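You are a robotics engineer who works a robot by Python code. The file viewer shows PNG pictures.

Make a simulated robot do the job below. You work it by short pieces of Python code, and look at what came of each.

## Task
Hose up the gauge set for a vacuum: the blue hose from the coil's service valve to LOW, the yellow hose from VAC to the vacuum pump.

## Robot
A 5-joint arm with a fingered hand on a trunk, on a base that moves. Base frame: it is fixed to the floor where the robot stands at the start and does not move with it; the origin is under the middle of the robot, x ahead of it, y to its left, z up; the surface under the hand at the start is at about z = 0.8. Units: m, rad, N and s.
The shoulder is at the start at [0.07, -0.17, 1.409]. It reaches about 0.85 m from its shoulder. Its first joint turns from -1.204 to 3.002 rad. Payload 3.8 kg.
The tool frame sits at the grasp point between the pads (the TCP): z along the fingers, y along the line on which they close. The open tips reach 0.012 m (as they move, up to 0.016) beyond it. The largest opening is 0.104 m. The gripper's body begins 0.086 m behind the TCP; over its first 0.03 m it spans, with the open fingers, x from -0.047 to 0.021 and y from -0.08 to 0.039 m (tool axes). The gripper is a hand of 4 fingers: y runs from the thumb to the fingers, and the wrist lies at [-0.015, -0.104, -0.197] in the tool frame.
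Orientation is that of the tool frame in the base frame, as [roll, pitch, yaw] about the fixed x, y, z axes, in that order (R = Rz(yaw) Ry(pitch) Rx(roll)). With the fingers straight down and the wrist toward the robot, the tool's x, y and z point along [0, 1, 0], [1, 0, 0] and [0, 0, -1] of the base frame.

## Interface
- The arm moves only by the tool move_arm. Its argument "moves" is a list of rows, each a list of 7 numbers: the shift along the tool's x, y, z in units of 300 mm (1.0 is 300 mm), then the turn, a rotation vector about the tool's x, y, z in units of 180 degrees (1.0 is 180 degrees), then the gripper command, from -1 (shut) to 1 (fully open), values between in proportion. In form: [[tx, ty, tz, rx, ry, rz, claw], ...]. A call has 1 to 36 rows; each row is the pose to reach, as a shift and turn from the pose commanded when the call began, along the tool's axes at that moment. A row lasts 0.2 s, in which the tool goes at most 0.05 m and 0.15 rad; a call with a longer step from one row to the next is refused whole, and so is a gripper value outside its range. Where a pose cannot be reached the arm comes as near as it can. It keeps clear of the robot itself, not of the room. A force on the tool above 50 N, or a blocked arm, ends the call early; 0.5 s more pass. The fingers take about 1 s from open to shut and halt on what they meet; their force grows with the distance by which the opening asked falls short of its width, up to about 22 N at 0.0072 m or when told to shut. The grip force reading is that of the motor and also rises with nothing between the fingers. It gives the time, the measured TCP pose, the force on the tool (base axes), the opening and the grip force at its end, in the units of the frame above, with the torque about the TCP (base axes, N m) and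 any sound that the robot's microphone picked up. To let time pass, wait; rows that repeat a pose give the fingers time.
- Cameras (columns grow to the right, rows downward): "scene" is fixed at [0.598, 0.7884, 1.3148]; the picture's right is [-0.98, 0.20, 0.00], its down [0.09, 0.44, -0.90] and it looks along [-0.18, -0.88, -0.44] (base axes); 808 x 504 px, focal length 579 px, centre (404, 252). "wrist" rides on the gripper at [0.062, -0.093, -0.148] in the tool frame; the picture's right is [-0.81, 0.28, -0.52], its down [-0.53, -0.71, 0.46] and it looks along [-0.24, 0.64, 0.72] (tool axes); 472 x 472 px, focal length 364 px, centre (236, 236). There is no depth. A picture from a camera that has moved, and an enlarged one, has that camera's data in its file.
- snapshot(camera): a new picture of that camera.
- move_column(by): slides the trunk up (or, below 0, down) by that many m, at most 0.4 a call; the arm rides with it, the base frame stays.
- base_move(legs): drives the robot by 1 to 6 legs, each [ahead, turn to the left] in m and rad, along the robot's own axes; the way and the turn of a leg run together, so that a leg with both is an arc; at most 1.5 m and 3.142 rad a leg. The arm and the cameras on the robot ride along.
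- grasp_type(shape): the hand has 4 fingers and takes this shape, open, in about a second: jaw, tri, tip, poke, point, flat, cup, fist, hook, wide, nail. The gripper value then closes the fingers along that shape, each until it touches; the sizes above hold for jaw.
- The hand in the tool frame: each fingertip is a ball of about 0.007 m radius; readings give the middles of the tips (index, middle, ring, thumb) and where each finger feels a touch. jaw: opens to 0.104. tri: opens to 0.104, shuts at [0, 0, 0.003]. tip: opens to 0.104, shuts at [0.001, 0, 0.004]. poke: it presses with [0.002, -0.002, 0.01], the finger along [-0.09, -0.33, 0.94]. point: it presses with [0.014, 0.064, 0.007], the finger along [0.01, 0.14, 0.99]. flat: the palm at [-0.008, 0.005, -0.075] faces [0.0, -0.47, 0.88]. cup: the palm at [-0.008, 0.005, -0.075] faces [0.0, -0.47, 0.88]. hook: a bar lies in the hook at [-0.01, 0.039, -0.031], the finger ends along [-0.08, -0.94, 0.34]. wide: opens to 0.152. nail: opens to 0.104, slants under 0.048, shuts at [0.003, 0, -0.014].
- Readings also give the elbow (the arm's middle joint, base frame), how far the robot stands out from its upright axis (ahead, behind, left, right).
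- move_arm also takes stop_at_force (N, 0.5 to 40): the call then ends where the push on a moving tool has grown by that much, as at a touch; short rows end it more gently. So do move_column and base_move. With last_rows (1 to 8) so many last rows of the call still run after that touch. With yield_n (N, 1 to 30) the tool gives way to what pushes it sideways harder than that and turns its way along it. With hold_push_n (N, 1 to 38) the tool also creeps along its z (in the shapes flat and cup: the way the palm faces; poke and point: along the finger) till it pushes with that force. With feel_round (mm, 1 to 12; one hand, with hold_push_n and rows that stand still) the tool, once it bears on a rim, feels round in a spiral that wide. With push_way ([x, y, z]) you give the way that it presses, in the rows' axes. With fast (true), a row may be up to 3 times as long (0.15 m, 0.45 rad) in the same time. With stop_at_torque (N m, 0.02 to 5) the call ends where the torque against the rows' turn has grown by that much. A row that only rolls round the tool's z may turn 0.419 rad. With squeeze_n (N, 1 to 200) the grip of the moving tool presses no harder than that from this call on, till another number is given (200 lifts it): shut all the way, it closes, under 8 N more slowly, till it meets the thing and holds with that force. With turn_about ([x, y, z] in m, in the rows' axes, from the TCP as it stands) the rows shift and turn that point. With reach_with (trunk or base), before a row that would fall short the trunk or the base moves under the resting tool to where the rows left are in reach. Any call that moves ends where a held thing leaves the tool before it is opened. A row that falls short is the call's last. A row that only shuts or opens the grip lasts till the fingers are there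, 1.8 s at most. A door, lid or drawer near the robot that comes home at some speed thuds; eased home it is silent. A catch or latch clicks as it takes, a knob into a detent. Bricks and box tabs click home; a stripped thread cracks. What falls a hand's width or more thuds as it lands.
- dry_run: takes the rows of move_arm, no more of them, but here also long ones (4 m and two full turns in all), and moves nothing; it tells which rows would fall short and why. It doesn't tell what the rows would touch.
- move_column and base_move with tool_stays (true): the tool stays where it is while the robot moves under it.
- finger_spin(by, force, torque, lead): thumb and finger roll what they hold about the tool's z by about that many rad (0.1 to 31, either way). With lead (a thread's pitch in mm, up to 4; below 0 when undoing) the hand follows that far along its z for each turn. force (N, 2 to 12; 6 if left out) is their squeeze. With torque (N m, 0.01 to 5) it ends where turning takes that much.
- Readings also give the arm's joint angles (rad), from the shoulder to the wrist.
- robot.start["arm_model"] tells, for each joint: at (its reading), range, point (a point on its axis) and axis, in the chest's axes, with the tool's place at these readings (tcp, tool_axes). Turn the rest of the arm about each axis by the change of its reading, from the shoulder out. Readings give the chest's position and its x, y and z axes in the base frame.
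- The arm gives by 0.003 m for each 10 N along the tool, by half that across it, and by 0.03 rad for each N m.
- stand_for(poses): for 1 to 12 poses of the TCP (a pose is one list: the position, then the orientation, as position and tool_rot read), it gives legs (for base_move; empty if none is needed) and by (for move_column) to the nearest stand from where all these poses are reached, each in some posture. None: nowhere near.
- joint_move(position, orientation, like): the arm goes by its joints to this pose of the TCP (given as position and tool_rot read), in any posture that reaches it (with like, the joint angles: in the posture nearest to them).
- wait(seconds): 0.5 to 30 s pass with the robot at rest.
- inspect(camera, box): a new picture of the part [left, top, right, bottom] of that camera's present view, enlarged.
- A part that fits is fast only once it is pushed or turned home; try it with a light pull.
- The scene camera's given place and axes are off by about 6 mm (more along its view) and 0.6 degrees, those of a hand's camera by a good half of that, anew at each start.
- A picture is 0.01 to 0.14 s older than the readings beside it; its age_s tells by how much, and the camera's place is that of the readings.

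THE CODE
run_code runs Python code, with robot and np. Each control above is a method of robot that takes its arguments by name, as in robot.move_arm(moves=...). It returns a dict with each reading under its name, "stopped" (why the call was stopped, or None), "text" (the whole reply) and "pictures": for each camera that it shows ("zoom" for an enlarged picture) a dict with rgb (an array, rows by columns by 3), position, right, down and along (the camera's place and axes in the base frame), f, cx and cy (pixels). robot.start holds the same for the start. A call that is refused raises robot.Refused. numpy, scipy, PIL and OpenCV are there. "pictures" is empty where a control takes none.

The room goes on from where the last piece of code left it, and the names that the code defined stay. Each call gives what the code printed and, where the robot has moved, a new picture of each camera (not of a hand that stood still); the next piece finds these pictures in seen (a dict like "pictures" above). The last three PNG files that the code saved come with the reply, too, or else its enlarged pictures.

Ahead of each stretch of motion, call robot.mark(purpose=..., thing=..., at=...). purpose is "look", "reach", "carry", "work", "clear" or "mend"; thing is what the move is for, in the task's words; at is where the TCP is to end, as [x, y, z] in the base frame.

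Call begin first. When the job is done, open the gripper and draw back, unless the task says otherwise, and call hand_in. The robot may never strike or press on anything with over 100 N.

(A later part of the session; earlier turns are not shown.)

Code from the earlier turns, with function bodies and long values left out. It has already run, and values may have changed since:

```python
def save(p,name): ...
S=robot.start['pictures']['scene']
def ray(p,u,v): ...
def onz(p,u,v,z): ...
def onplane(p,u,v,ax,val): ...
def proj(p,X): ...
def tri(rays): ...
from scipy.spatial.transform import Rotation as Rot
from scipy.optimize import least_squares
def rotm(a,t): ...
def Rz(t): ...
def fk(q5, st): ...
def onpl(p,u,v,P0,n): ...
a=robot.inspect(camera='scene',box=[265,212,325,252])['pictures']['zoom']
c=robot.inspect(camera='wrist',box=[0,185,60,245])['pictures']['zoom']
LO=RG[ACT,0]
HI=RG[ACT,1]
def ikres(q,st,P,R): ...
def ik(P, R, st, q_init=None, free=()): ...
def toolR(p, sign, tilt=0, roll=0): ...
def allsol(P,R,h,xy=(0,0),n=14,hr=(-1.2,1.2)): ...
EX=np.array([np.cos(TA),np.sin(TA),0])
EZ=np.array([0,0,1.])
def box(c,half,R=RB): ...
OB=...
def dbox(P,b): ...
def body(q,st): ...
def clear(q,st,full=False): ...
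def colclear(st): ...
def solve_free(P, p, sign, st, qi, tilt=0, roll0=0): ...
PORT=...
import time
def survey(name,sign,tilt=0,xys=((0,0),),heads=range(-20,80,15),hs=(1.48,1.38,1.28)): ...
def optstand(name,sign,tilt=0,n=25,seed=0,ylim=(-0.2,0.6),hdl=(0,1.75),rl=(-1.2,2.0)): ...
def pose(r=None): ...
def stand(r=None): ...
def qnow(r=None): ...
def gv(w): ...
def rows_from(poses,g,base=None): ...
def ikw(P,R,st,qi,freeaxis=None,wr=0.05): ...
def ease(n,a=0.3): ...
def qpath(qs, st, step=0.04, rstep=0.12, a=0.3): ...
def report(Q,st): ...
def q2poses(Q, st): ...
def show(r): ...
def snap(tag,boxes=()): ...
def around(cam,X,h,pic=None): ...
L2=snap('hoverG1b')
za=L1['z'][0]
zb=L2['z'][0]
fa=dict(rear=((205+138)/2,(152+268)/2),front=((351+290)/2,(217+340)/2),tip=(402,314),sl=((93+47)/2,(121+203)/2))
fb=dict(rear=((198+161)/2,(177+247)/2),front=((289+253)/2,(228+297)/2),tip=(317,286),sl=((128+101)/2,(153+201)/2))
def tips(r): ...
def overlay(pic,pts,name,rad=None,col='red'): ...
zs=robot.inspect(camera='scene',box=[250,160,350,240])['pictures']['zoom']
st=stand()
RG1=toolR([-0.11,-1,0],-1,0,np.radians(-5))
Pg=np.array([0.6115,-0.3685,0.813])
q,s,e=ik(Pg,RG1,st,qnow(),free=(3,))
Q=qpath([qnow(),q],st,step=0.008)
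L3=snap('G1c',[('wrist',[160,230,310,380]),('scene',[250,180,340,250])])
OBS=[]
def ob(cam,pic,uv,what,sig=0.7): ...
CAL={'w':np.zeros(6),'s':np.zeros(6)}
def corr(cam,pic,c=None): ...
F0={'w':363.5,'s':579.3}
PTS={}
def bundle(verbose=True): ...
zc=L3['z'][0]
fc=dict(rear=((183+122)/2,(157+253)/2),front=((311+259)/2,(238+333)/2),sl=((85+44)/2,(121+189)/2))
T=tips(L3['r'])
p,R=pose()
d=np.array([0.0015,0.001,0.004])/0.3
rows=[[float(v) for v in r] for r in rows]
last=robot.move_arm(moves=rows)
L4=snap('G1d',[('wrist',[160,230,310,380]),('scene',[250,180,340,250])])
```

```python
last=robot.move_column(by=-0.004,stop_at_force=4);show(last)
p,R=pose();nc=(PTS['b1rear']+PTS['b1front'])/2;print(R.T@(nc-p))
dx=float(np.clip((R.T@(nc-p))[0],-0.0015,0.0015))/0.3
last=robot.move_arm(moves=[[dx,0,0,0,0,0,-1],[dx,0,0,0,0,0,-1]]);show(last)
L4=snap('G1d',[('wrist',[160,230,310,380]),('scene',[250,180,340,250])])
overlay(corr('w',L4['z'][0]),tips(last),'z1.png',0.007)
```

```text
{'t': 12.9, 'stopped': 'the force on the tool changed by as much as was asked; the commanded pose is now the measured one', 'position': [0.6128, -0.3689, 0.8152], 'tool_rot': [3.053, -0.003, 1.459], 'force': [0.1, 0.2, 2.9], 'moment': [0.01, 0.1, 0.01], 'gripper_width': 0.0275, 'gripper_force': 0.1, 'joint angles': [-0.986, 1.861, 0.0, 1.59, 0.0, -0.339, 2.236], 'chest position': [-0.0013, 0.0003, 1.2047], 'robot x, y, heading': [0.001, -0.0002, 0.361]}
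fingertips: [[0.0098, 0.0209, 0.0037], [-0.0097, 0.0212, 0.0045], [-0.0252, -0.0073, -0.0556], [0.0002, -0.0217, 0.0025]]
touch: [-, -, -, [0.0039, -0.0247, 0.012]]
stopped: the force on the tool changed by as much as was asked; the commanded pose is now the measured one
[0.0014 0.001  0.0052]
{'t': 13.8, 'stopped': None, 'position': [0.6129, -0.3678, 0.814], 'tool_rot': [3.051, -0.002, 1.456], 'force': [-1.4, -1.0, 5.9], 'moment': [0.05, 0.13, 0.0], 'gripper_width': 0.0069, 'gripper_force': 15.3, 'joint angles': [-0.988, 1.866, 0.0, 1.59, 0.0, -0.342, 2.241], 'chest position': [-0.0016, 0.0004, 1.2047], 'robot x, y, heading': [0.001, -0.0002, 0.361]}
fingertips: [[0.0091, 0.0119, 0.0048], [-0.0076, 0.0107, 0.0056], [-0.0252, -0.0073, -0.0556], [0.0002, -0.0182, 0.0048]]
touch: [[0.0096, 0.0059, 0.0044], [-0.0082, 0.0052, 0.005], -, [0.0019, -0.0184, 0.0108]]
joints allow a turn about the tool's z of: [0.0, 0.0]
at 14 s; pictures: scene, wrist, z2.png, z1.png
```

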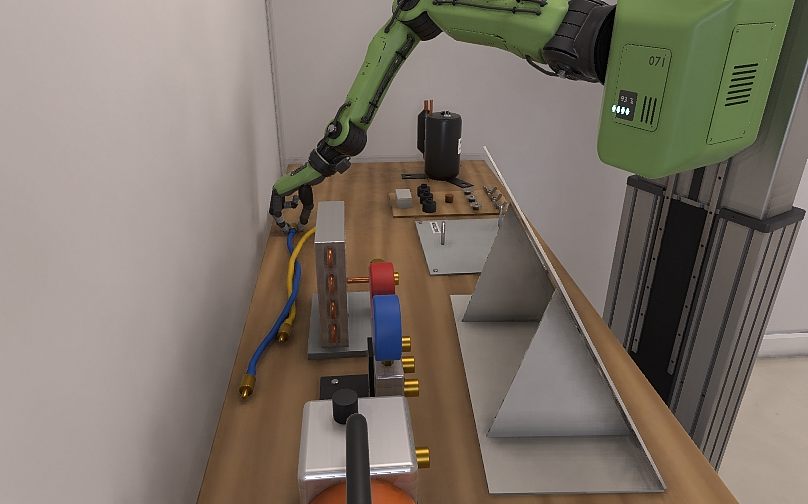

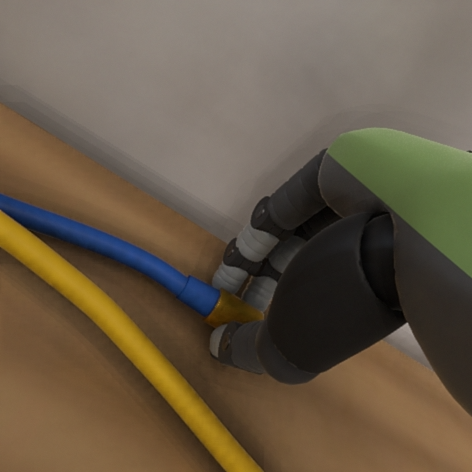

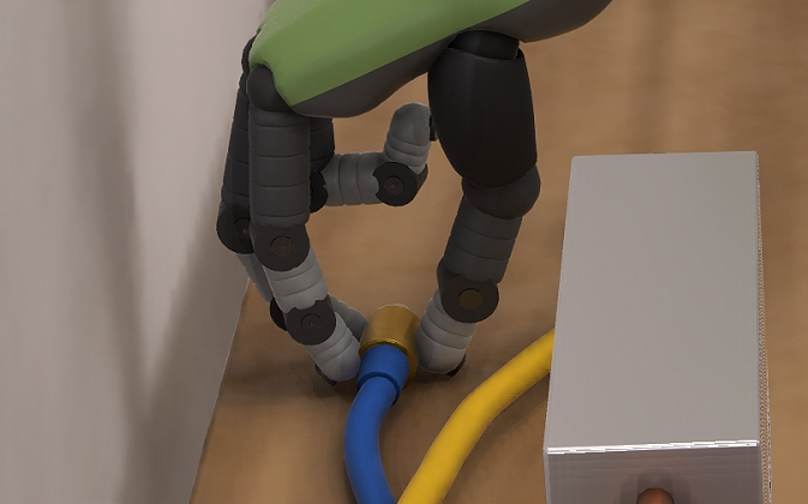

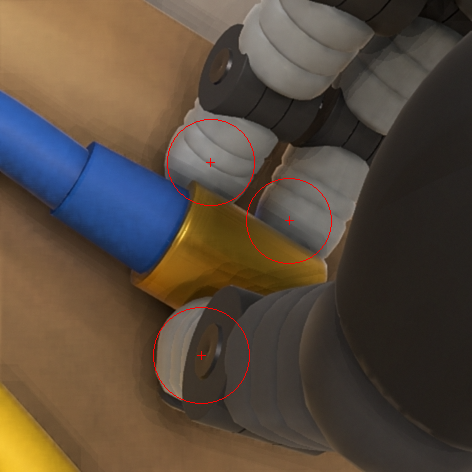

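```python
OB['wall']=box(np.array([0.682,-0.39,1.2])+EX*0.1,[0.1,2,2])
HS=np.array([[-0.015,-0.104,-0.197,0.048],[-0.015,-0.085,-0.172,0.036],[-0.015,-0.068,-0.148,0.037],
 [0.064,-0.097,-0.153,0.018],[0.066,-0.103,-0.16,0.018],
 [0.003,-0.03,-0.105,0.021],[-0.026,-0.03,-0.105,0.021],[0.006,0.015,-0.08,0.018],[-0.029,0.015,-0.08,0.018],
 [0.012,0.04,-0.035,0.009],[-0.01,0.045,-0.037,0.009],[0.0,-0.035,-0.075,0.016],[0,-0.035,-0.03,0.009],[-0.028,0.025,-0.04,0.009]])
def body(q,st):
    p,R,pts=fk(q,st)
    Ps=[p+HS[:,:3]@R.T];rs=[HS[:,3]]
    t=np.linspace(0,1,8)[:,None]
    Ps+= [pts[2]+(pts[3]-pts[2])*t,pts[1]+(pts[2]-pts[1])*t];rs+=[np.linspace(0.05,0.04,8),np.full(8,0.055)]
    return np.vstack(Ps),np.concatenate(rs)
def pick_solutions(P,p,sign,heads,tilt=0,roll=0,xy=(0,0),hlim=(1.1,1.485)):
    R=toolR(p,sign,tilt,roll);out=[]
    for hd in heads:
        got=[]
        for qi in ([0.4,0.1,1.2,-1,0],[-0.9,1.8,1.5,-0.3,2.2],[-0.9,1.2,1.5,0.5,0.5],[-0.9,1.5,1.5,0.5,-1.5],[0.3,0.3,1.2,-1.5,2.2],[0.3,0.3,1.2,-1.5,-2.2],[-0.5,1.2,1,-1,-2.5]):
            q,s,e=ik(P,R,(xy[0],xy[1],np.radians(hd),1.3),np.array(qi,float),free=(3,))
            if e<3e-4 and hlim[0]<s[3]<hlim[1] and not any(np.abs(q-g).max()<0.05 for g in got):
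                got.append(q);out.append((hd,round(s[3],3),q.round(2),round(clear(q,s),3)))
    return out
t=time.time()
for phi in (90,45,0,-30,-60,-90,-120,180,135):
    p=[np.cos(np.radians(phi)),np.sin(np.radians(phi)),0]
    print(phi,[o for o in pick_solutions(np.array([0.52,-0.3,0.815]),p,1,(0,20,40,55))])
print(time.time()-t)
for r in survey('SV',-1,heads=(20,30,40,50),hs=(1.38,1.3,1.22,1.15))[:10]: print(r)
```

```text
90 [(0, np.float64(1.128), array([-0.92,  2.53,  1.99, -0.41,  2.53]), np.float64(0.038)), (20, np.float64(1.24), array([-1.  ,  1.77,  1.91, -0.55,  2.06]), np.float64(0.038)), (40, np.float64(1.422), array([-0.68,  0.86,  1.29, -0.25,  1.38]), np.float64(0.038))]
45 [(20, np.float64(1.339), array([-0.19,  0.64,  1.67, -1.26,  1.33]), np.float64(0.038)), (40, np.float64(1.445), array([-0.47,  0.72,  1.29, -0.88,  1.8 ]), np.float64(0.038)), (55, np.float64(1.479), array([-0.63,  0.7 ,  1.06, -0.67,  2.1 ]), np.float64(0.038))]
0 []
-30 []
-60 [(20, np.float64(1.401), array([ 0.7 ,  0.43,  0.24, -1.55,  2.59]), np.float64(0.03))]
-90 []
-120 []
180 [(20, np.float64(1.187), array([-1.03,  1.96,  1.37,  0.86,  0.91]), np.float64(0.038))]
135 [(20, np.float64(1.235), array([-0.93,  1.71,  1.63,  0.2 ,  1.36]), np.float64(0.038)), (40, np.float64(1.347), array([-0.95,  1.19,  1.27,  0.36,  1.12]), np.float64(0.038)), (55, np.float64(1.41), array([-0.84,  0.87,  0.82,  0.62,  1.01]), np.float64(0.038))]
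23.526543378829956
(np.float64(-0.016), (0, 0), 30, 1.15, -70, array([-0.63,  0.94,  1.86,  1.01,  0.75]), {'table': (-0.016, 0)})
(np.float64(-0.016), (0, 0), 50, 1.3, -71, array([-0.64,  0.64,  1.2 ,  1.48,  0.53]), {'table': (-0.016, 0)})
(np.float64(-0.038), (0, 0), 30, 1.38, 40, array([-0.01,  0.05,  1.83, -1.85, -0.95]), {'panel': (-0.038, 18), 'table': (0.054, 10)})
(np.float64(-0.042), (0, 0), 20, 1.38, 32, array([ 0.02, -0.08,  1.8 , -1.78, -1.12]), {'panel': (-0.042, 18)})
(np.float64(-0.047), (0, 0), 40, 1.38, 51, array([-0.05,  0.17,  1.81, -1.93, -0.78]), {'panel': (-0.047, 17), 'table': (0.044, 10)})
(np.float64(-0.048), (0, 0), 40, 1.22, -79, array([-0.61,  0.71,  1.48,  1.38,  0.64]), {'table': (-0.048, 0)})
at 14 s; pictures: none, as the robot has not moved
```

```python
def port_table(P,sign,heads,rolls,tilt=0,qis=([-0.9,1.2,1.8,0.6,0.6],),xy=(0,0),p=None):
    p=EX if p is None else p
    for hd in heads:
        for ro in rolls:
            got=[]
            for qi in qis:
                q,s,e=ik(P,toolR(p,sign,np.radians(tilt),np.radians(ro)),(xy[0],xy[1],np.radians(hd),1.3),np.array(qi,float),free=(3,))
                if e<3e-4 and 1.08<s[3]<1.488 and not any(np.abs(q-g).max()<0.05 for g in got):
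                    got.append(q);print(hd,ro,round(s[3],3),q.round(2),clear(q,s,True))
port_table(PORT['SV']-EX*0.02,-1,(20,30,40,50),(-55,-45,-35,-25,-15))
```

```text
30 -55 1.173 [-0.67  1.12  1.92  0.77  0.78] {'table': (0.044, 12)}
30 -45 1.188 [-0.72  1.24  1.99  0.6   0.8 ] {'table': (0.051, 12)}
30 -35 1.2 [-0.76  1.36  2.07  0.41  0.84] {'coil': (0.06, 8), 'table': (0.059, 12)}
30 -25 1.205 [-0.79  1.52  2.15  0.22  0.92] {'coil': (0.06, 8)}
30 -15 1.204 [-0.81  1.71  2.23  0.04  1.05] {'coil': (0.06, 8)}
40 -55 1.254 [-0.75  0.94  1.65  0.96  0.63] {'table': (0.044, 12)}
40 -45 1.269 [-0.81  1.03  1.75  0.76  0.64] {'table': (0.051, 12)}
40 -35 1.281 [-0.86  1.13  1.85  0.55  0.67] {'coil': (0.06, 8), 'table': (0.059, 12)}
40 -25 1.287 [-0.91  1.24  1.95  0.33  0.72] {'coil': (0.06, 8)}
40 -15 1.287 [-0.94  1.4   2.06  0.11  0.82] {'coil': (0.06, 8)}
50 -55 1.321 [-0.74  0.77  1.34  1.17  0.54] {'table': (0.044, 12)}
50 -45 1.335 [-0.82  0.84  1.47  0.95  0.54] {'table': (0.051, 12)}
50 -35 1.346 [-0.88  0.92  1.6   0.71  0.56] {'coil': (0.06, 8), 'table': (0.059, 12)}
50 -25 1.352 [-0.94  1.01  1.73  0.47  0.6 ] {'coil': (0.06, 8)}
50 -15 1.351 [-0.99  1.13  1.86  0.22  0.68] {'coil': (0.06, 8)}
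at 14 s; pictures: none, as the robot has not moved
```

```python
robot.mark(purpose='carry',thing='blue hose',at=[0.42,-0.02,0.862])
last=robot.move_column(by=0.06);show(last)
L5=snap('lift1',[('wrist',[160,230,310,380]),around('scene',last['position'],42)])
overlay(corr('w',L5['z'][0]),tips(last),'z1.png',0.007)
```

```text
{'t': 15.3, 'stopped': None, 'position': [0.6116, -0.3684, 0.8727], 'tool_rot': [3.054, 0.002, 1.457], 'force': [-0.1, 0.4, -0.9], 'moment': [-0.06, 0.02, 0.02], 'gripper_width': 0.0086, 'gripper_force': 21.7, 'joint angles': [-0.988, 1.866, 0.0, 1.597, 0.0, -0.349, 2.239], 'chest position': [-0.0009, -0.0019, 1.2643], 'robot x, y, heading': [0.001, -0.0002, 0.361]}
fingertips: [[0.009, 0.0107, 0.0043], [-0.0089, 0.0112, 0.0047], [-0.0253, -0.0055, -0.0651], [-0.0009, -0.0166, 0.0035]]
touch: [[0.0081, 0.0058, 0.004], [-0.009, 0.0056, 0.0031], -, [-0.0009, -0.0104, 0.003]]
at 16 s; pictures: scene, wrist, z2.png, z1.png
```

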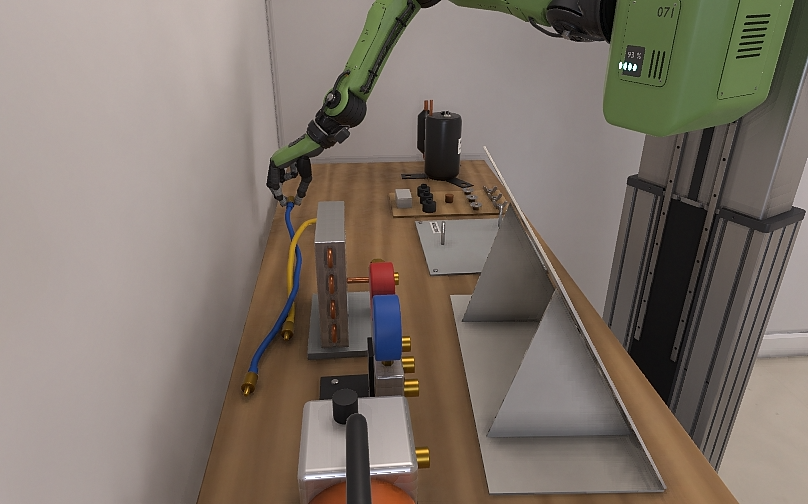

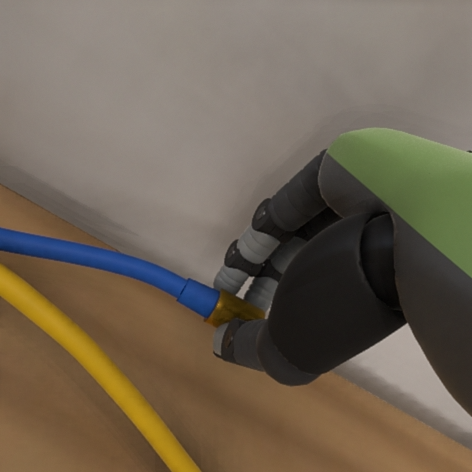

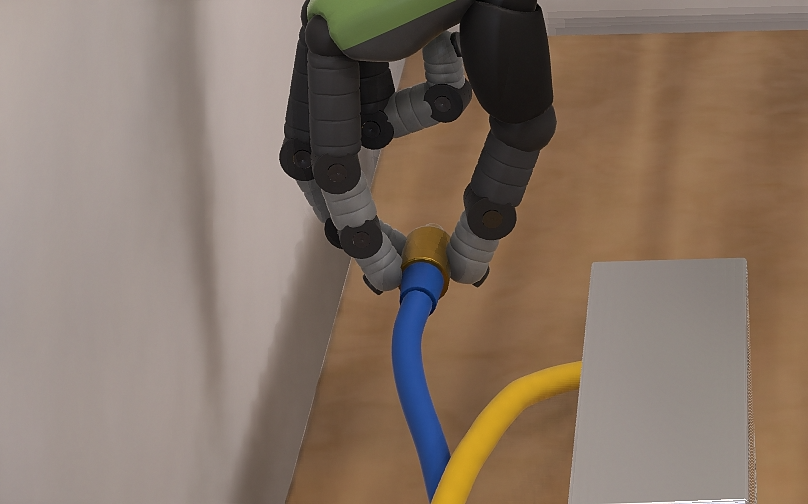

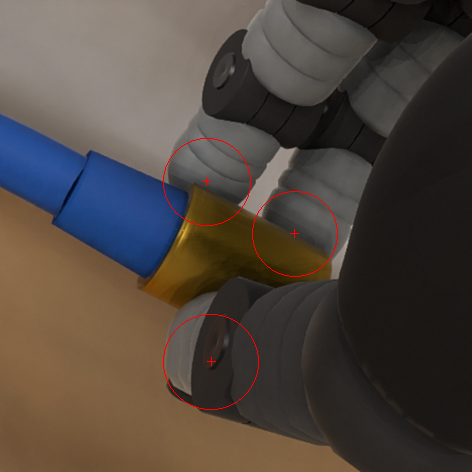

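```python
def pdir(R,sign): return sign*R[:,0]
def plan_keys(keys,st,qi,wr=0.03):
    qs=[qi]
    for P,R,fa in keys:
        def f(q):
            p,r,_=fk(q,st);w=Rot.from_matrix(r@R.T).as_rotvec()
            if fa is not None: w=w-0.8*(w@fa)*fa
            return np.r_[5*(p-P),wr*w,0.002*(q-qs[-1])]
        q=least_squares(f,np.clip(qs[-1],LO+0.061,HI-0.061),bounds=(LO+0.06,HI-0.06)).x;qs.append(q)
        p,r,_=fk(q,st);print(q.round(2),p,'x',r[:,0].round(2),'z',r[:,2].round(2),clear(q,st,True))
    return qs
st=stand()
keys=[]
for P,pp in (([0.592,-0.47,0.885],[-0.15,-1,0.15]),([0.565,-0.58,0.925],[-0.2,-1,0.3]),([0.53,-0.69,0.98],[-0.25,-1,0.45])):
    pp=np.array(pp)/np.linalg.norm(pp);keys.append((np.array(P),toolR(pp,-1,0,-0.1),pp))
qs=plan_keys(keys,st,qnow())
Q=qpath(qs,st,step=0.03);report(Q,st)
rows=rows_from(q2poses(Q,st),-1);print(robot.dry_run(moves=rows)['text'])
```

```text
[-0.81  1.58  1.63 -0.77  1.8 ] [ 0.592  -0.47    0.8849] x [ 0.29  0.91 -0.31] z [ 0.2  -0.37 -0.91] {'wall': (0.04, 9)}
[-0.84  1.57  1.53 -1.08  1.69] [ 0.5651 -0.58    0.9249] x [ 0.49  0.65 -0.58] z [ 0.08 -0.7  -0.71] {'wall': (0.053, 9)}
[-0.82  1.54  1.29 -1.16  1.52] [ 0.5301 -0.69    0.9799] x [ 0.56  0.35 -0.75] z [-0.11 -0.87 -0.48] {}
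16 rows; end [ 0.5301 -0.69    0.9799] [-0.82  1.54  1.29 -1.16  1.52] {'wall': (0.023, 10)}
every row is in reach
fingertips at the last pose, as now bent (base frame): [[0.545, -0.693, 0.976], [0.535, -0.7, 0.99], [0.52, -0.64, 1.028], [0.517, -0.687, 0.972]]
at 16 s; pictures: scene, wrist
```

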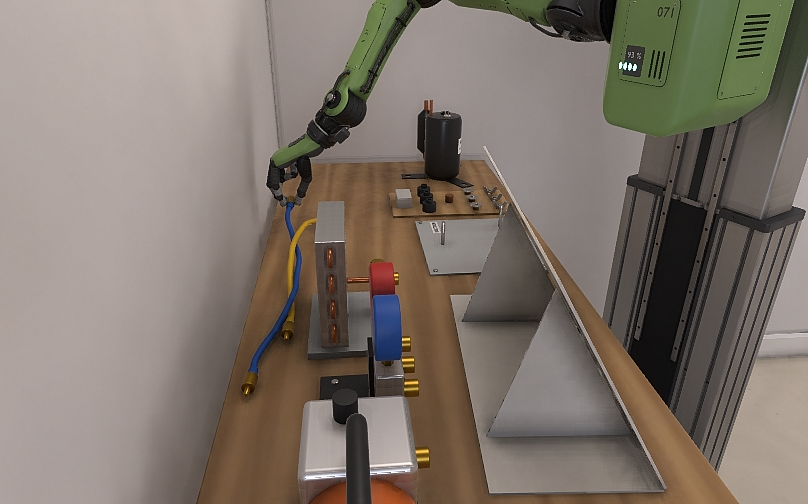

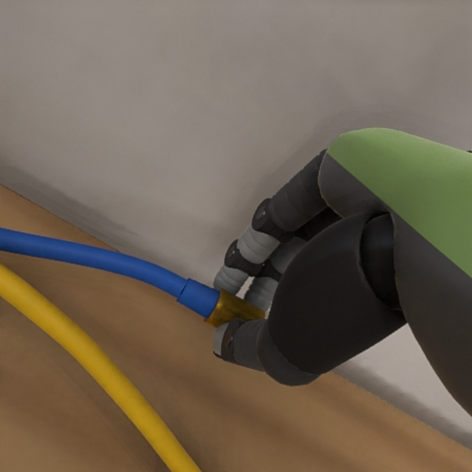

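```python
def plan_keys(keys,st,qi,wr=0.1,wf=0.03,wp=(5,5,5)):
    qs=[qi]
    for P,R,fa in keys:
        def f(q):
            p,r,_=fk(q,st);w=Rot.from_matrix(r@R.T).as_rotvec()
            if fa is None: return np.r_[np.array(wp)*(p-P),wr*w,0.002*(q-qs[-1])]
            return np.r_[np.array(wp)*(p-P),wr*(r@(R.T@fa)-fa),wr*wf*(w@fa),0.002*(q-qs[-1])]
        q=least_squares(f,np.clip(qs[-1],LO+0.061,HI-0.061),bounds=(LO+0.06,HI-0.06)).x;qs.append(q)
        p,r,_=fk(q,st);print(q.round(2),p,'x',r[:,0].round(2),'z',r[:,2].round(2),clear(q,st,True))
    return qs
keys=[]
for P,pp in (([0.592,-0.47,0.88],[-0.15,-1,0.2]),([0.565,-0.58,0.91],[-0.15,-1,0.4]),([0.535,-0.69,0.96],[-0.15,-1,0.65])):
    pp=np.array(pp)/np.linalg.norm(pp);keys.append((np.array(P),toolR(pp,-1,0,-0.1),pp))
qs=plan_keys(keys,st,qnow(),wf=0.15)
Q=qpath(qs,st,step=0.03);report(Q,st)
rows=rows_from(q2poses(Q,st),-1);d=robot.dry_run(moves=rows)['text'];print(d)
```

```text
[-0.82  1.58  1.61 -0.7   1.77] [ 0.5924 -0.4699  0.8796] x [ 0.24  0.92 -0.31] z [ 0.19 -0.36 -0.92] {'wall': (0.039, 10)}
[-0.85  1.56  1.5  -0.95  1.6 ] [ 0.5657 -0.5799  0.9092] x [ 0.37  0.69 -0.62] z [ 0.07 -0.69 -0.72] {'wall': (0.051, 9)}
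[-0.8   1.52  1.26 -0.99  1.32] [ 0.5358 -0.6902  0.9591] x [ 0.36  0.42 -0.83] z [-0.11 -0.87 -0.48] {}
15 rows; end [ 0.5358 -0.6902  0.9591] [-0.8   1.52  1.26 -0.99  1.32] {'wall': (0.022, 10)}
every row is in reach
fingertips at the last pose, as now bent (base frame): [[0.55, -0.692, 0.953], [0.543, -0.7, 0.968], [0.53, -0.642, 1.01], [0.521, -0.688, 0.954]]
at 16 s; pictures: scene, wrist
```

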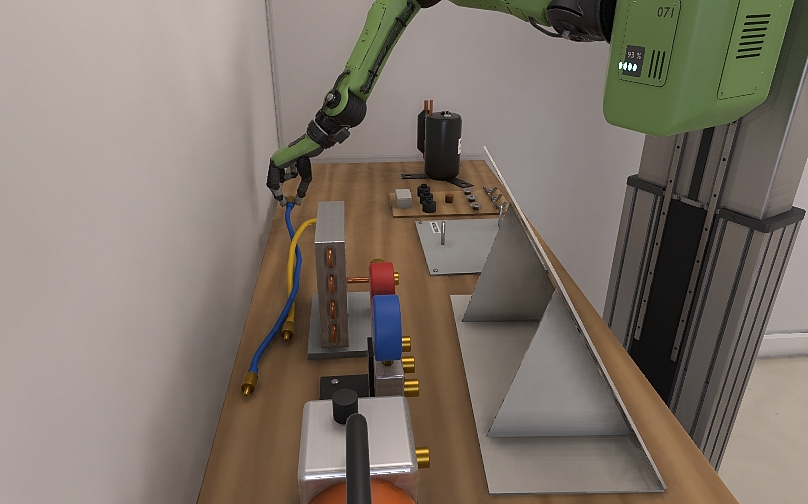

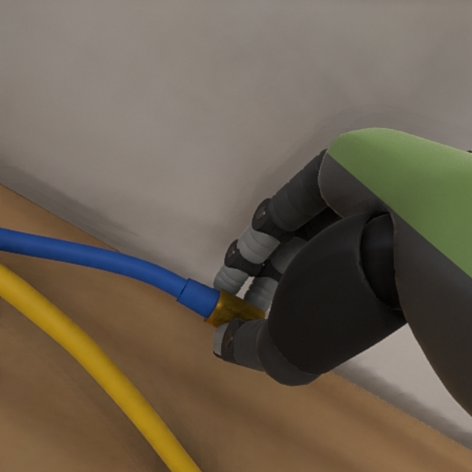

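```python
last=robot.move_arm(moves=rows);show(last)
L6=snap('pull1',[('scene',[230,130,430,370]),around('scene',last['position'],42)])
```

```text
{'t': 19.0, 'stopped': None, 'position': [0.5338, -0.6895, 0.956], 'tool_rot': [2.64, 0.986, 0.869], 'force': [-0.5, 1.1, 0.3], 'moment': [0.01, 0.01, 0.03], 'gripper_width': 0.0078, 'gripper_force': 21.5, 'joint angles': [-0.831, 1.525, 0.0, 1.26, 0.0, -0.988, 1.347], 'chest position': [-0.0001, -0.0009, 1.2661], 'robot x, y, heading': [0.001, -0.0002, 0.361]}
fingertips: [[0.0078, 0.0102, 0.0044], [-0.0089, 0.0112, 0.0047], [-0.0253, -0.0055, -0.0651], [-0.0009, -0.0166, 0.0035]]
touch: [[0.0075, 0.006, 0.0037], [-0.0094, 0.0071, 0.0045], -, [-0.0008, -0.0116, 0.0027]]
joints allow a turn about the tool's z of: [0.0, 0.0]
at 19 s; pictures: scene, wrist, z1.png, z2.png
```

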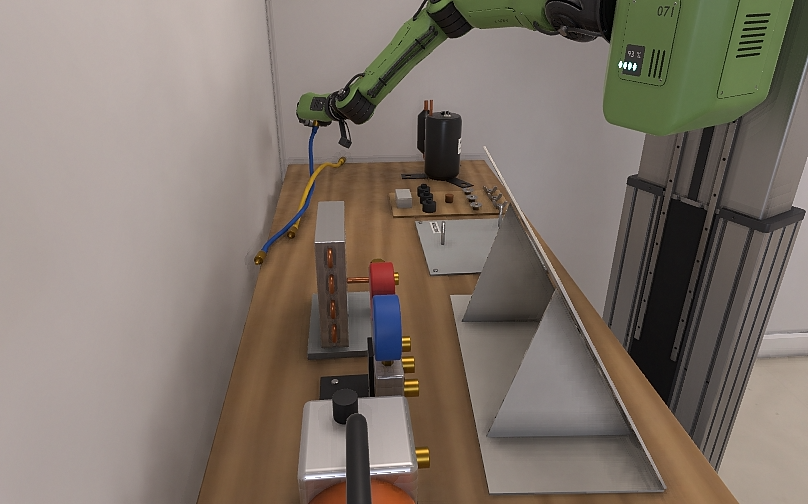

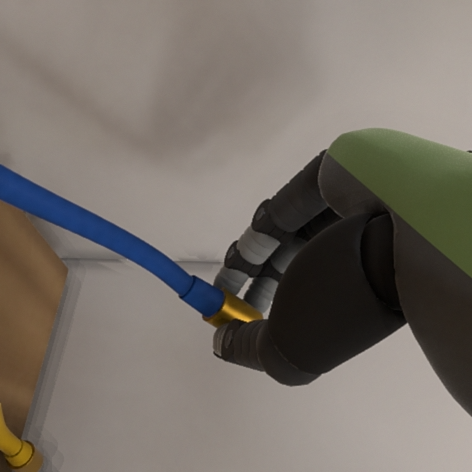

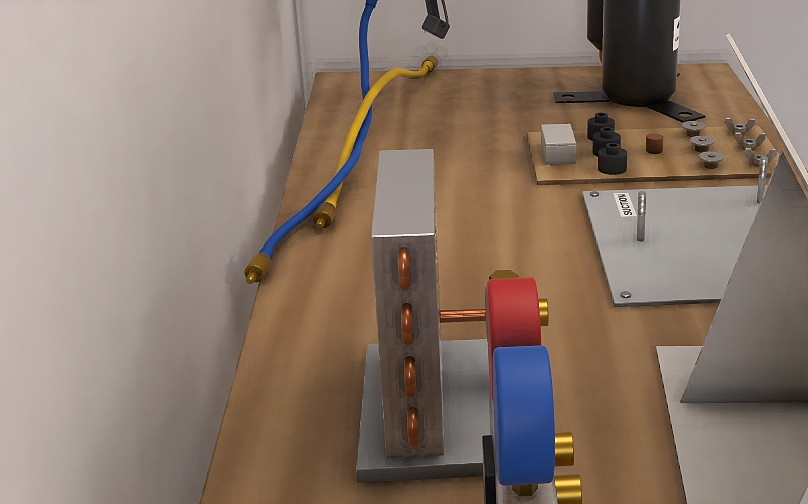

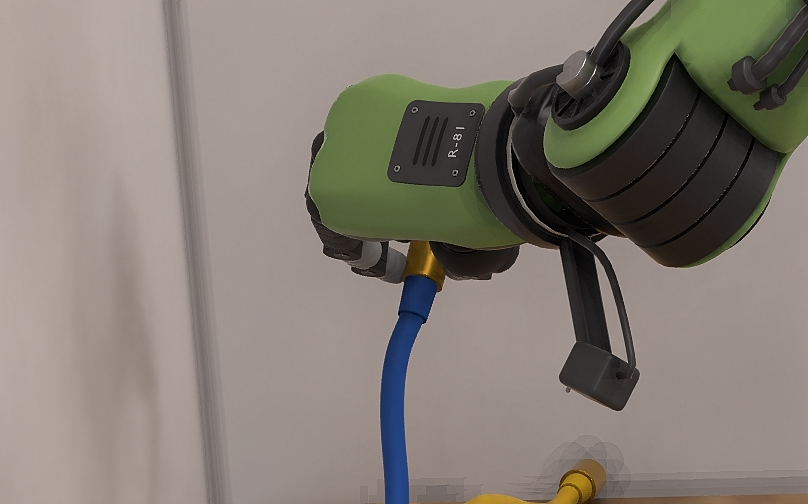

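```python
robot.mark(purpose='mend',thing='blue hose',at=[0.534,-0.69,1.15])
last=robot.move_column(by=0.19);show(last)
L7=snap('lift2',[('scene',[230,40,430,280]),('scene',[255,130,375,230])])
```

```text
{'t': 21.8, 'stopped': None, 'position': [0.5344, -0.6894, 1.1473], 'tool_rot': [2.641, 0.984, 0.866], 'force': [0.3, 0.3, -1.6], 'moment': [-0.01, 0.0, 0.01], 'gripper_width': 0.0077, 'gripper_force': 22.2, 'joint angles': [-0.815, 1.518, 0.0, 1.258, 0.0, -0.99, 1.337], 'chest position': [0.0001, -0.0006, 1.4548], 'robot x, y, heading': [0.001, -0.0002, 0.361]}
fingertips: [[0.0104, 0.0097, 0.0042], [-0.0082, 0.0099, 0.0029], [-0.0246, -0.0044, -0.0662], [0.0, -0.0159, 0.0031]]
touch: [[0.0095, 0.0065, 0.004], [-0.0078, 0.0063, 0.0053], -, [-0.0003, -0.0109, 0.0039]]
at 22 s; pictures: scene, wrist, z1.png, z2.png
```

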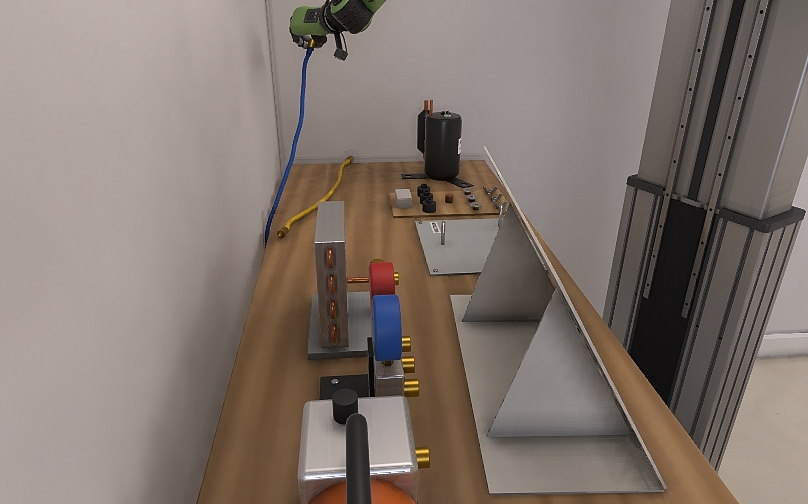

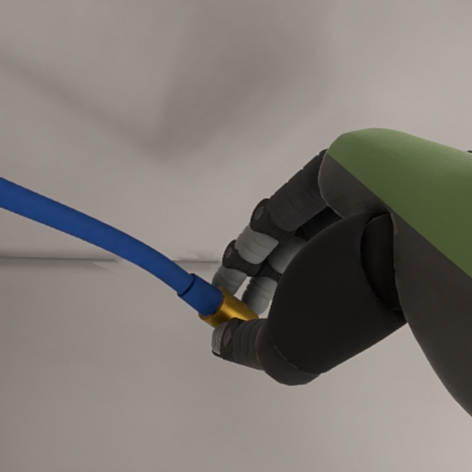

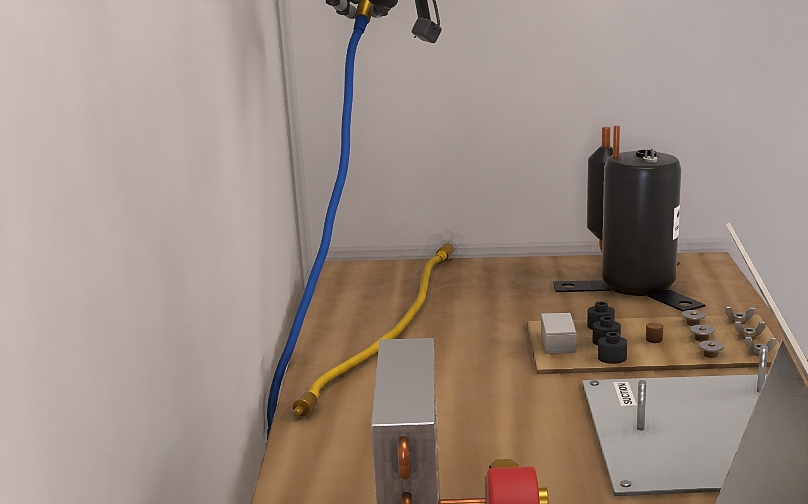

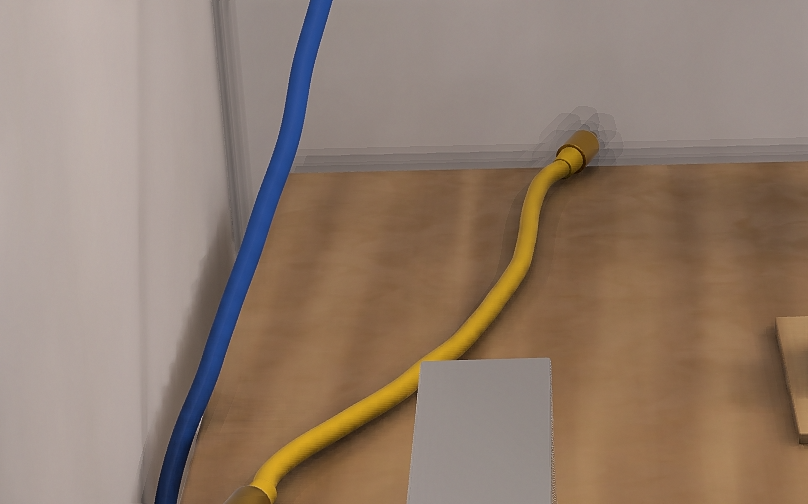

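```python
last=robot.wait(seconds=1.0);show(last)
L8=snap('gap',[('scene',[235,195,325,265]),('wrist',[160,230,310,380]),around('scene',last['position'],42)])
```

```text
{'t': 22.8, 'stopped': None, 'position': [0.5337, -0.6886, 1.1485], 'tool_rot': [2.637, 0.985, 0.861], 'force': [0.4, 0.3, -0.7], 'moment': [-0.01, -0.02, -0.04], 'gripper_width': 0.0078, 'gripper_force': 22.0, 'joint angles': [-0.812, 1.518, 0.0, 1.26, 0.0, -0.993, 1.333], 'chest position': [-0.0004, -0.0003, 1.4549], 'robot x, y, heading': [0.001, -0.0002, 0.361]}
mean force: [0.45, 0.29, -1.17]
fingertips: [[0.0104, 0.0097, 0.0042], [-0.0082, 0.0099, 0.0029], [-0.0246, -0.0044, -0.0662], [0.0, -0.0159, 0.0031]]
touch: [[0.009, 0.0056, 0.0042], [-0.0082, 0.0063, 0.0051], -, [-0.0002, -0.0105, 0.004]]
at 24 s; pictures: scene, wrist, z1.png, z2.png, z3.png
```

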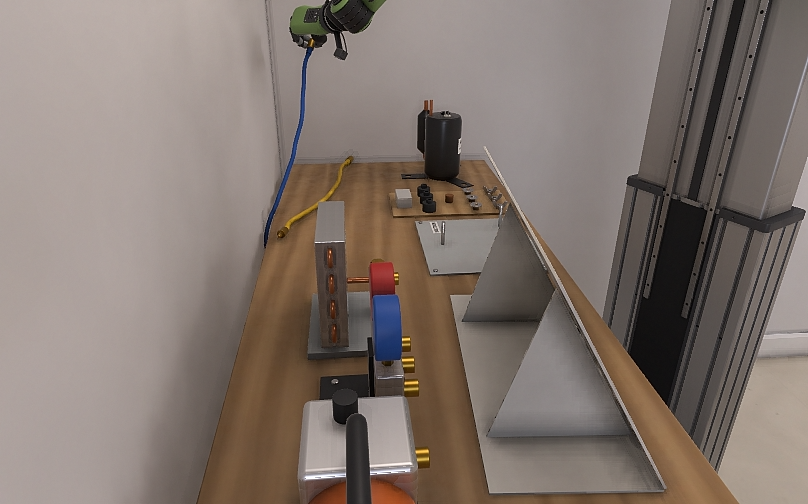

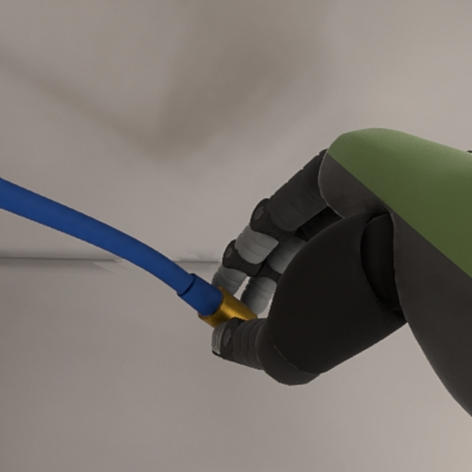

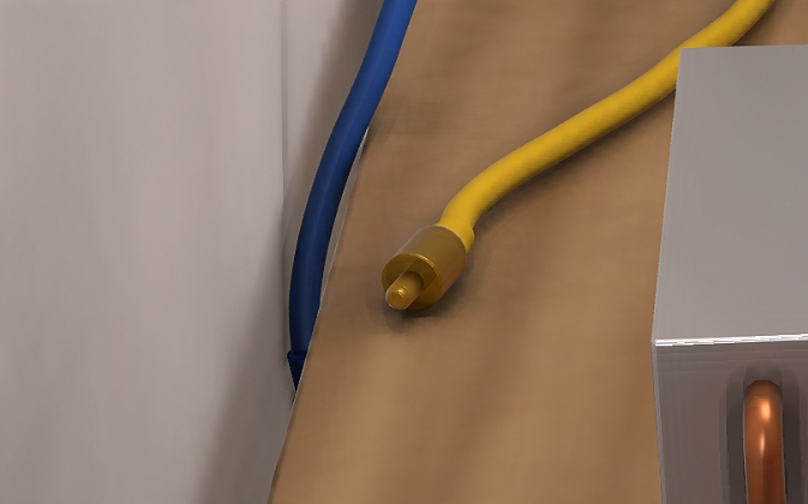

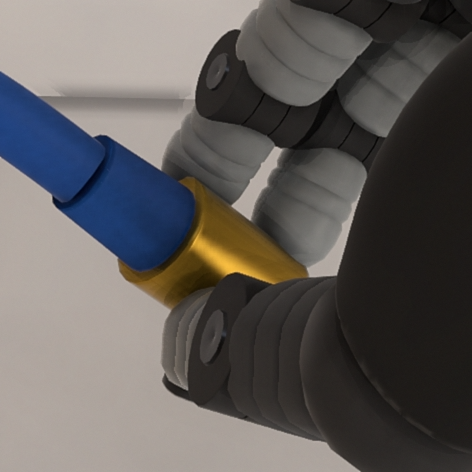

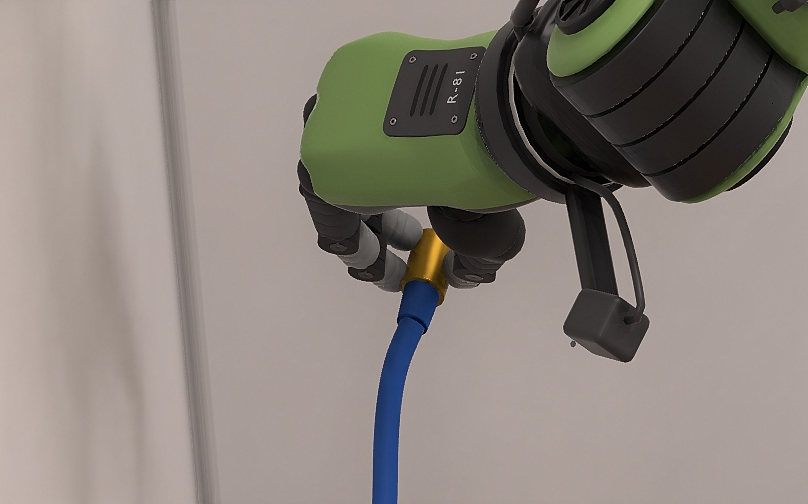

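```python
Sc=corr('s',S)
pl=[(250,373),(253,358),(262,345),(275,328),(287,308),(296,290),(298,270),(296,260),(290,248),(288,240),(290,232)]
P=np.array([onz(Sc,u,v,0.807) for u,v in pl]);print('blue length rear to rear',np.linalg.norm(np.diff(P,axis=0),axis=1).sum())
E1=onz(Sc,287,164,0.801);E2=onz(Sc,197,503,0.801);print(E1,E2,E1@EX,E2@EX)
zz=corr('s',L8['z'][0])
for off in (0.005,0.01,0.015,0.02):
    X=onpl(zz,297,356,E1+EX*off,EX);print(off,X,np.linalg.norm(X-pose()[0]))
print('yellow near',onz(zz,409,282,0.81),onz(zz,397,297,0.81),onz(zz,443,250,0.81))
st=stand();keys=[]
for P,pp in (([0.565,-0.645,1.205],[-0.22,-0.5,0.85]),([0.59,-0.59,1.26],[-0.2,-0.4,0.9]),([0.6,-0.55,1.31],[-0.2,-0.3,0.93]),([0.6,-0.54,1.35],[-0.2,-0.3,0.93])):
    pp=np.array(pp)/np.linalg.norm(pp);keys.append((np.array(P),toolR(pp,-1,0,-0.1),pp))
qs=plan_keys(keys,st,qnow(),wf=0.03)
```

```text
blue length rear to rear 0.4835148244172384
[ 0.6141 -0.8527  0.801 ] [0.7302 0.319  0.801 ] 0.6971155135714472 0.6942243845210052
0.005 [ 0.6702 -0.3501  0.786 ] 0.5144065855958516
0.01 [ 0.6721 -0.3807  0.7718] 0.5058262133507452
0.015 [ 0.674  -0.4113  0.7576] 0.49939101179704615
0.02 [ 0.6759 -0.4419  0.7434] 0.49518462108304023
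yellow near [ 0.6358 -0.3428  0.81  ] [ 0.6392 -0.3329  0.81  ] [ 0.6257 -0.3639  0.81  ]
[ 0.33  1.14  1.02 -1.4   0.09] [ 0.565 -0.645  1.205] x [ 0.22  0.49 -0.84] z [-0.52 -0.67 -0.53] {'wall': (0.022, 7)}
[ 0.13  1.23  1.4  -1.51  0.21] [ 0.59 -0.59  1.26] x [ 0.2  0.4 -0.9] z [-0.35 -0.82 -0.44] {'wall': (0.011, 10)}
[-0.03  1.37  1.64 -1.55  0.32] [ 0.6  -0.55  1.31] x [ 0.2   0.3  -0.93] z [-0.2  -0.92 -0.34] {'wall': (0.01, 10)}
[ 0.11  1.36  1.67 -1.63  0.19] [ 0.6  -0.54  1.35] x [ 0.2   0.3  -0.93] z [-0.22 -0.91 -0.34] {'wall': (0.01, 10)}
at 24 s; pictures: none, as the robot has not moved
```

```python
OB['wall']=box(E1+EX*(0.018+0.1)+EZ*0.4,[0.1,2,2])
def plan2(keys,st,qi,wd=0.1,wq=0.01,margin=0.03,wp=3,sign=-1,obs=None):
    qs=[qi]
    for P,pp in keys:
        P=np.array(P,float);pp=np.array(pp,float);pp/=np.linalg.norm(pp)
        def f(q):
            p,r,_=fk(q,st);B,rr=body(q,st)
            d=np.concatenate([dbox(B,b)-rr for k,b in OB.items() if obs is None or k in obs])
            return np.r_[wp*(p-P),wd*(sign*r[:,0]-pp),wq*(q-qs[-1]),3*np.maximum(margin-d,0)]
        q=least_squares(f,np.clip(qs[-1],LO+0.061,HI-0.061),bounds=(LO+0.06,HI-0.06)).x;qs.append(q)
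        p,r,_=fk(q,st);print(q.round(2),p,'p',(sign*r[:,0]).round(2),'z',r[:,2].round(2),clear(q,st,True))
    return qs
N=np.array([0.672,-0.39,0.768])
keys=[]
for P in ([0.56,-0.64,1.195],[0.585,-0.58,1.235],[0.6,-0.545,1.28],[0.603,-0.54,1.345]):
    P=np.array(P);print(np.linalg.norm(P-N));keys.append((P,P-N))
qs=plan2(keys,st,qnow(),wd=0.04,wq=0.02,margin=0.028)
Q=qpath(qs,st,step=0.02,rstep=0.08,a=0.1);report(Q,st)
rows=rows_from(q2poses(Q,st),-1);d=robot.dry_run(moves=rows)['text'];print(d)
```

```text
0.5073194260029869
0.511622908009405
0.5397712478448625
0.6001583124476407
[-0.75  1.58  1.43 -1.24  1.19] [ 0.5602 -0.6401  1.1948] p [-0.33 -0.3   0.9 ] z [-0.11 -0.93 -0.35] {'wall': (0.042, 9)}
[-0.75  1.68  1.6  -1.42  1.13] [ 0.5837 -0.5798  1.2348] p [-0.29 -0.23  0.93] z [-0.05 -0.97 -0.25] {'wall': (0.027, 9)}
[-0.89  1.86  1.67 -1.69  1.54] [ 0.5963 -0.5444  1.2797] p [-0.58 -0.19  0.79] z [ 0.05 -0.98 -0.2 ] {'wall': (0.024, 9)}
[-0.85  1.91  1.65 -1.87  1.67] [ 0.6004 -0.5395  1.3447] p [-0.78 -0.1   0.62] z [ 0.04 -0.99 -0.11] {'wall': (0.025, 9)}
17 rows; end [ 0.6004 -0.5395  1.3447] [-0.85  1.91  1.65 -1.87  1.67] {'wall': (0.023, 9)}
every row is in reach
fingertips at the last pose, as now bent (base frame): [[0.614, -0.544, 1.346], [0.6, -0.546, 1.357], [0.575, -0.477, 1.365], [0.59, -0.542, 1.332]]
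at 24 s; pictures: scene, wrist
```

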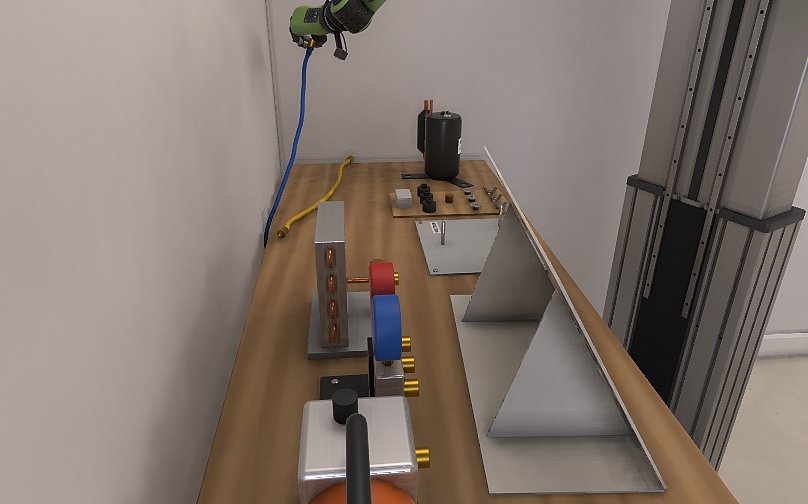

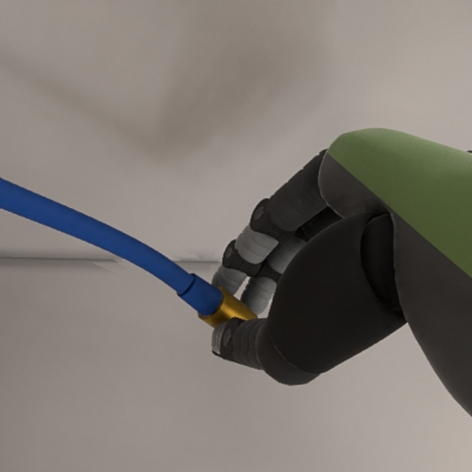

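```python
keys=[]
for P in ([0.555,-0.64,1.193],[0.575,-0.58,1.233],[0.582,-0.545,1.278],[0.583,-0.54,1.34]):
    P=np.array(P);keys.append((P,P-N))
qs=plan2(keys,st,qnow(),wd=0.1,wq=0.02,margin=0.018)
Q=qpath(qs,st,step=0.02,rstep=0.08,a=0.1);report(Q,st)
rows=rows_from(q2poses(Q,st),-1);d=robot.dry_run(moves=rows)['text'];print(d)
assert 'every row is in reach' in d and min(clear(q,st) for q in Q)>0.015
robot.mark(purpose='mend',thing='blue hose',at=[0.583,-0.54,1.34])
last=robot.move_arm(moves=rows,stop_at_force=4);show(last)
L9=snap('gap2',[('scene',[215,130,375,270]),('wrist',[160,230,310,380])])
```

```text
[-0.6   1.49  1.42 -1.25  1.01] [ 0.5557 -0.64    1.1923] p [-0.31 -0.31  0.9 ] z [-0.17 -0.91 -0.37] {'wall': (0.044, 9)}
[-0.4   1.46  1.59 -1.43  0.73] [ 0.5753 -0.58    1.2327] p [-0.23 -0.29  0.93] z [-0.17 -0.93 -0.33] {'wall': (0.03, 10)}
[-0.27  1.45  1.71 -1.57  0.54] [ 0.5821 -0.545   1.2779] p [-0.19 -0.25  0.95] z [-0.18 -0.94 -0.28] {'wall': (0.026, 10)}
[-0.06  1.44  1.72 -1.67  0.29] [ 0.5831 -0.54    1.3399] p [-0.17 -0.21  0.96] z [-0.24 -0.94 -0.25] {'wall': (0.023, 10)}
15 rows; end [ 0.5831 -0.54    1.3399] [-0.06  1.44  1.72 -1.67  0.29] {'wall': (0.023, 10)}
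every row is in reach
fingertips at the last pose, as now bent (base frame): [[0.593, -0.545, 1.331], [0.59, -0.549, 1.348], [0.591, -0.483, 1.381], [0.567, -0.539, 1.338]]
{'t': 28.7, 'stopped': 'stopped in row 6: the held thing left the tool; the commanded pose is now the measured one', 'position': [0.5631, -0.6215, 1.2038], 'tool_rot': [2.62, 1.141, 0.824], 'force': [-0.2, 0.0, 0.8], 'moment': [0.02, -0.01, -0.03], 'gripper_width': 0.0, 'gripper_force': 17.8, 'joint angles': [-0.543, 1.482, 0.0, 1.475, 0.0, -1.309, 0.927], 'chest position': [0.0013, -0.001, 1.4566], 'robot x, y, heading': [0.001, -0.0002, 0.361]}
fingertips: [[0.0086, 0.0042, 0.0044], [-0.0079, 0.005, 0.004], [-0.0258, -0.008, -0.0553], [0.0013, -0.0052, 0.003]]
joints allow a turn about the tool's z of: [0.0, 0.0]
heard: thud, thud
stopped in row 6: the held thing left the tool; the commanded pose is now the measured one
at 30 s; pictures: scene, wrist, z1.png, z2.png
```

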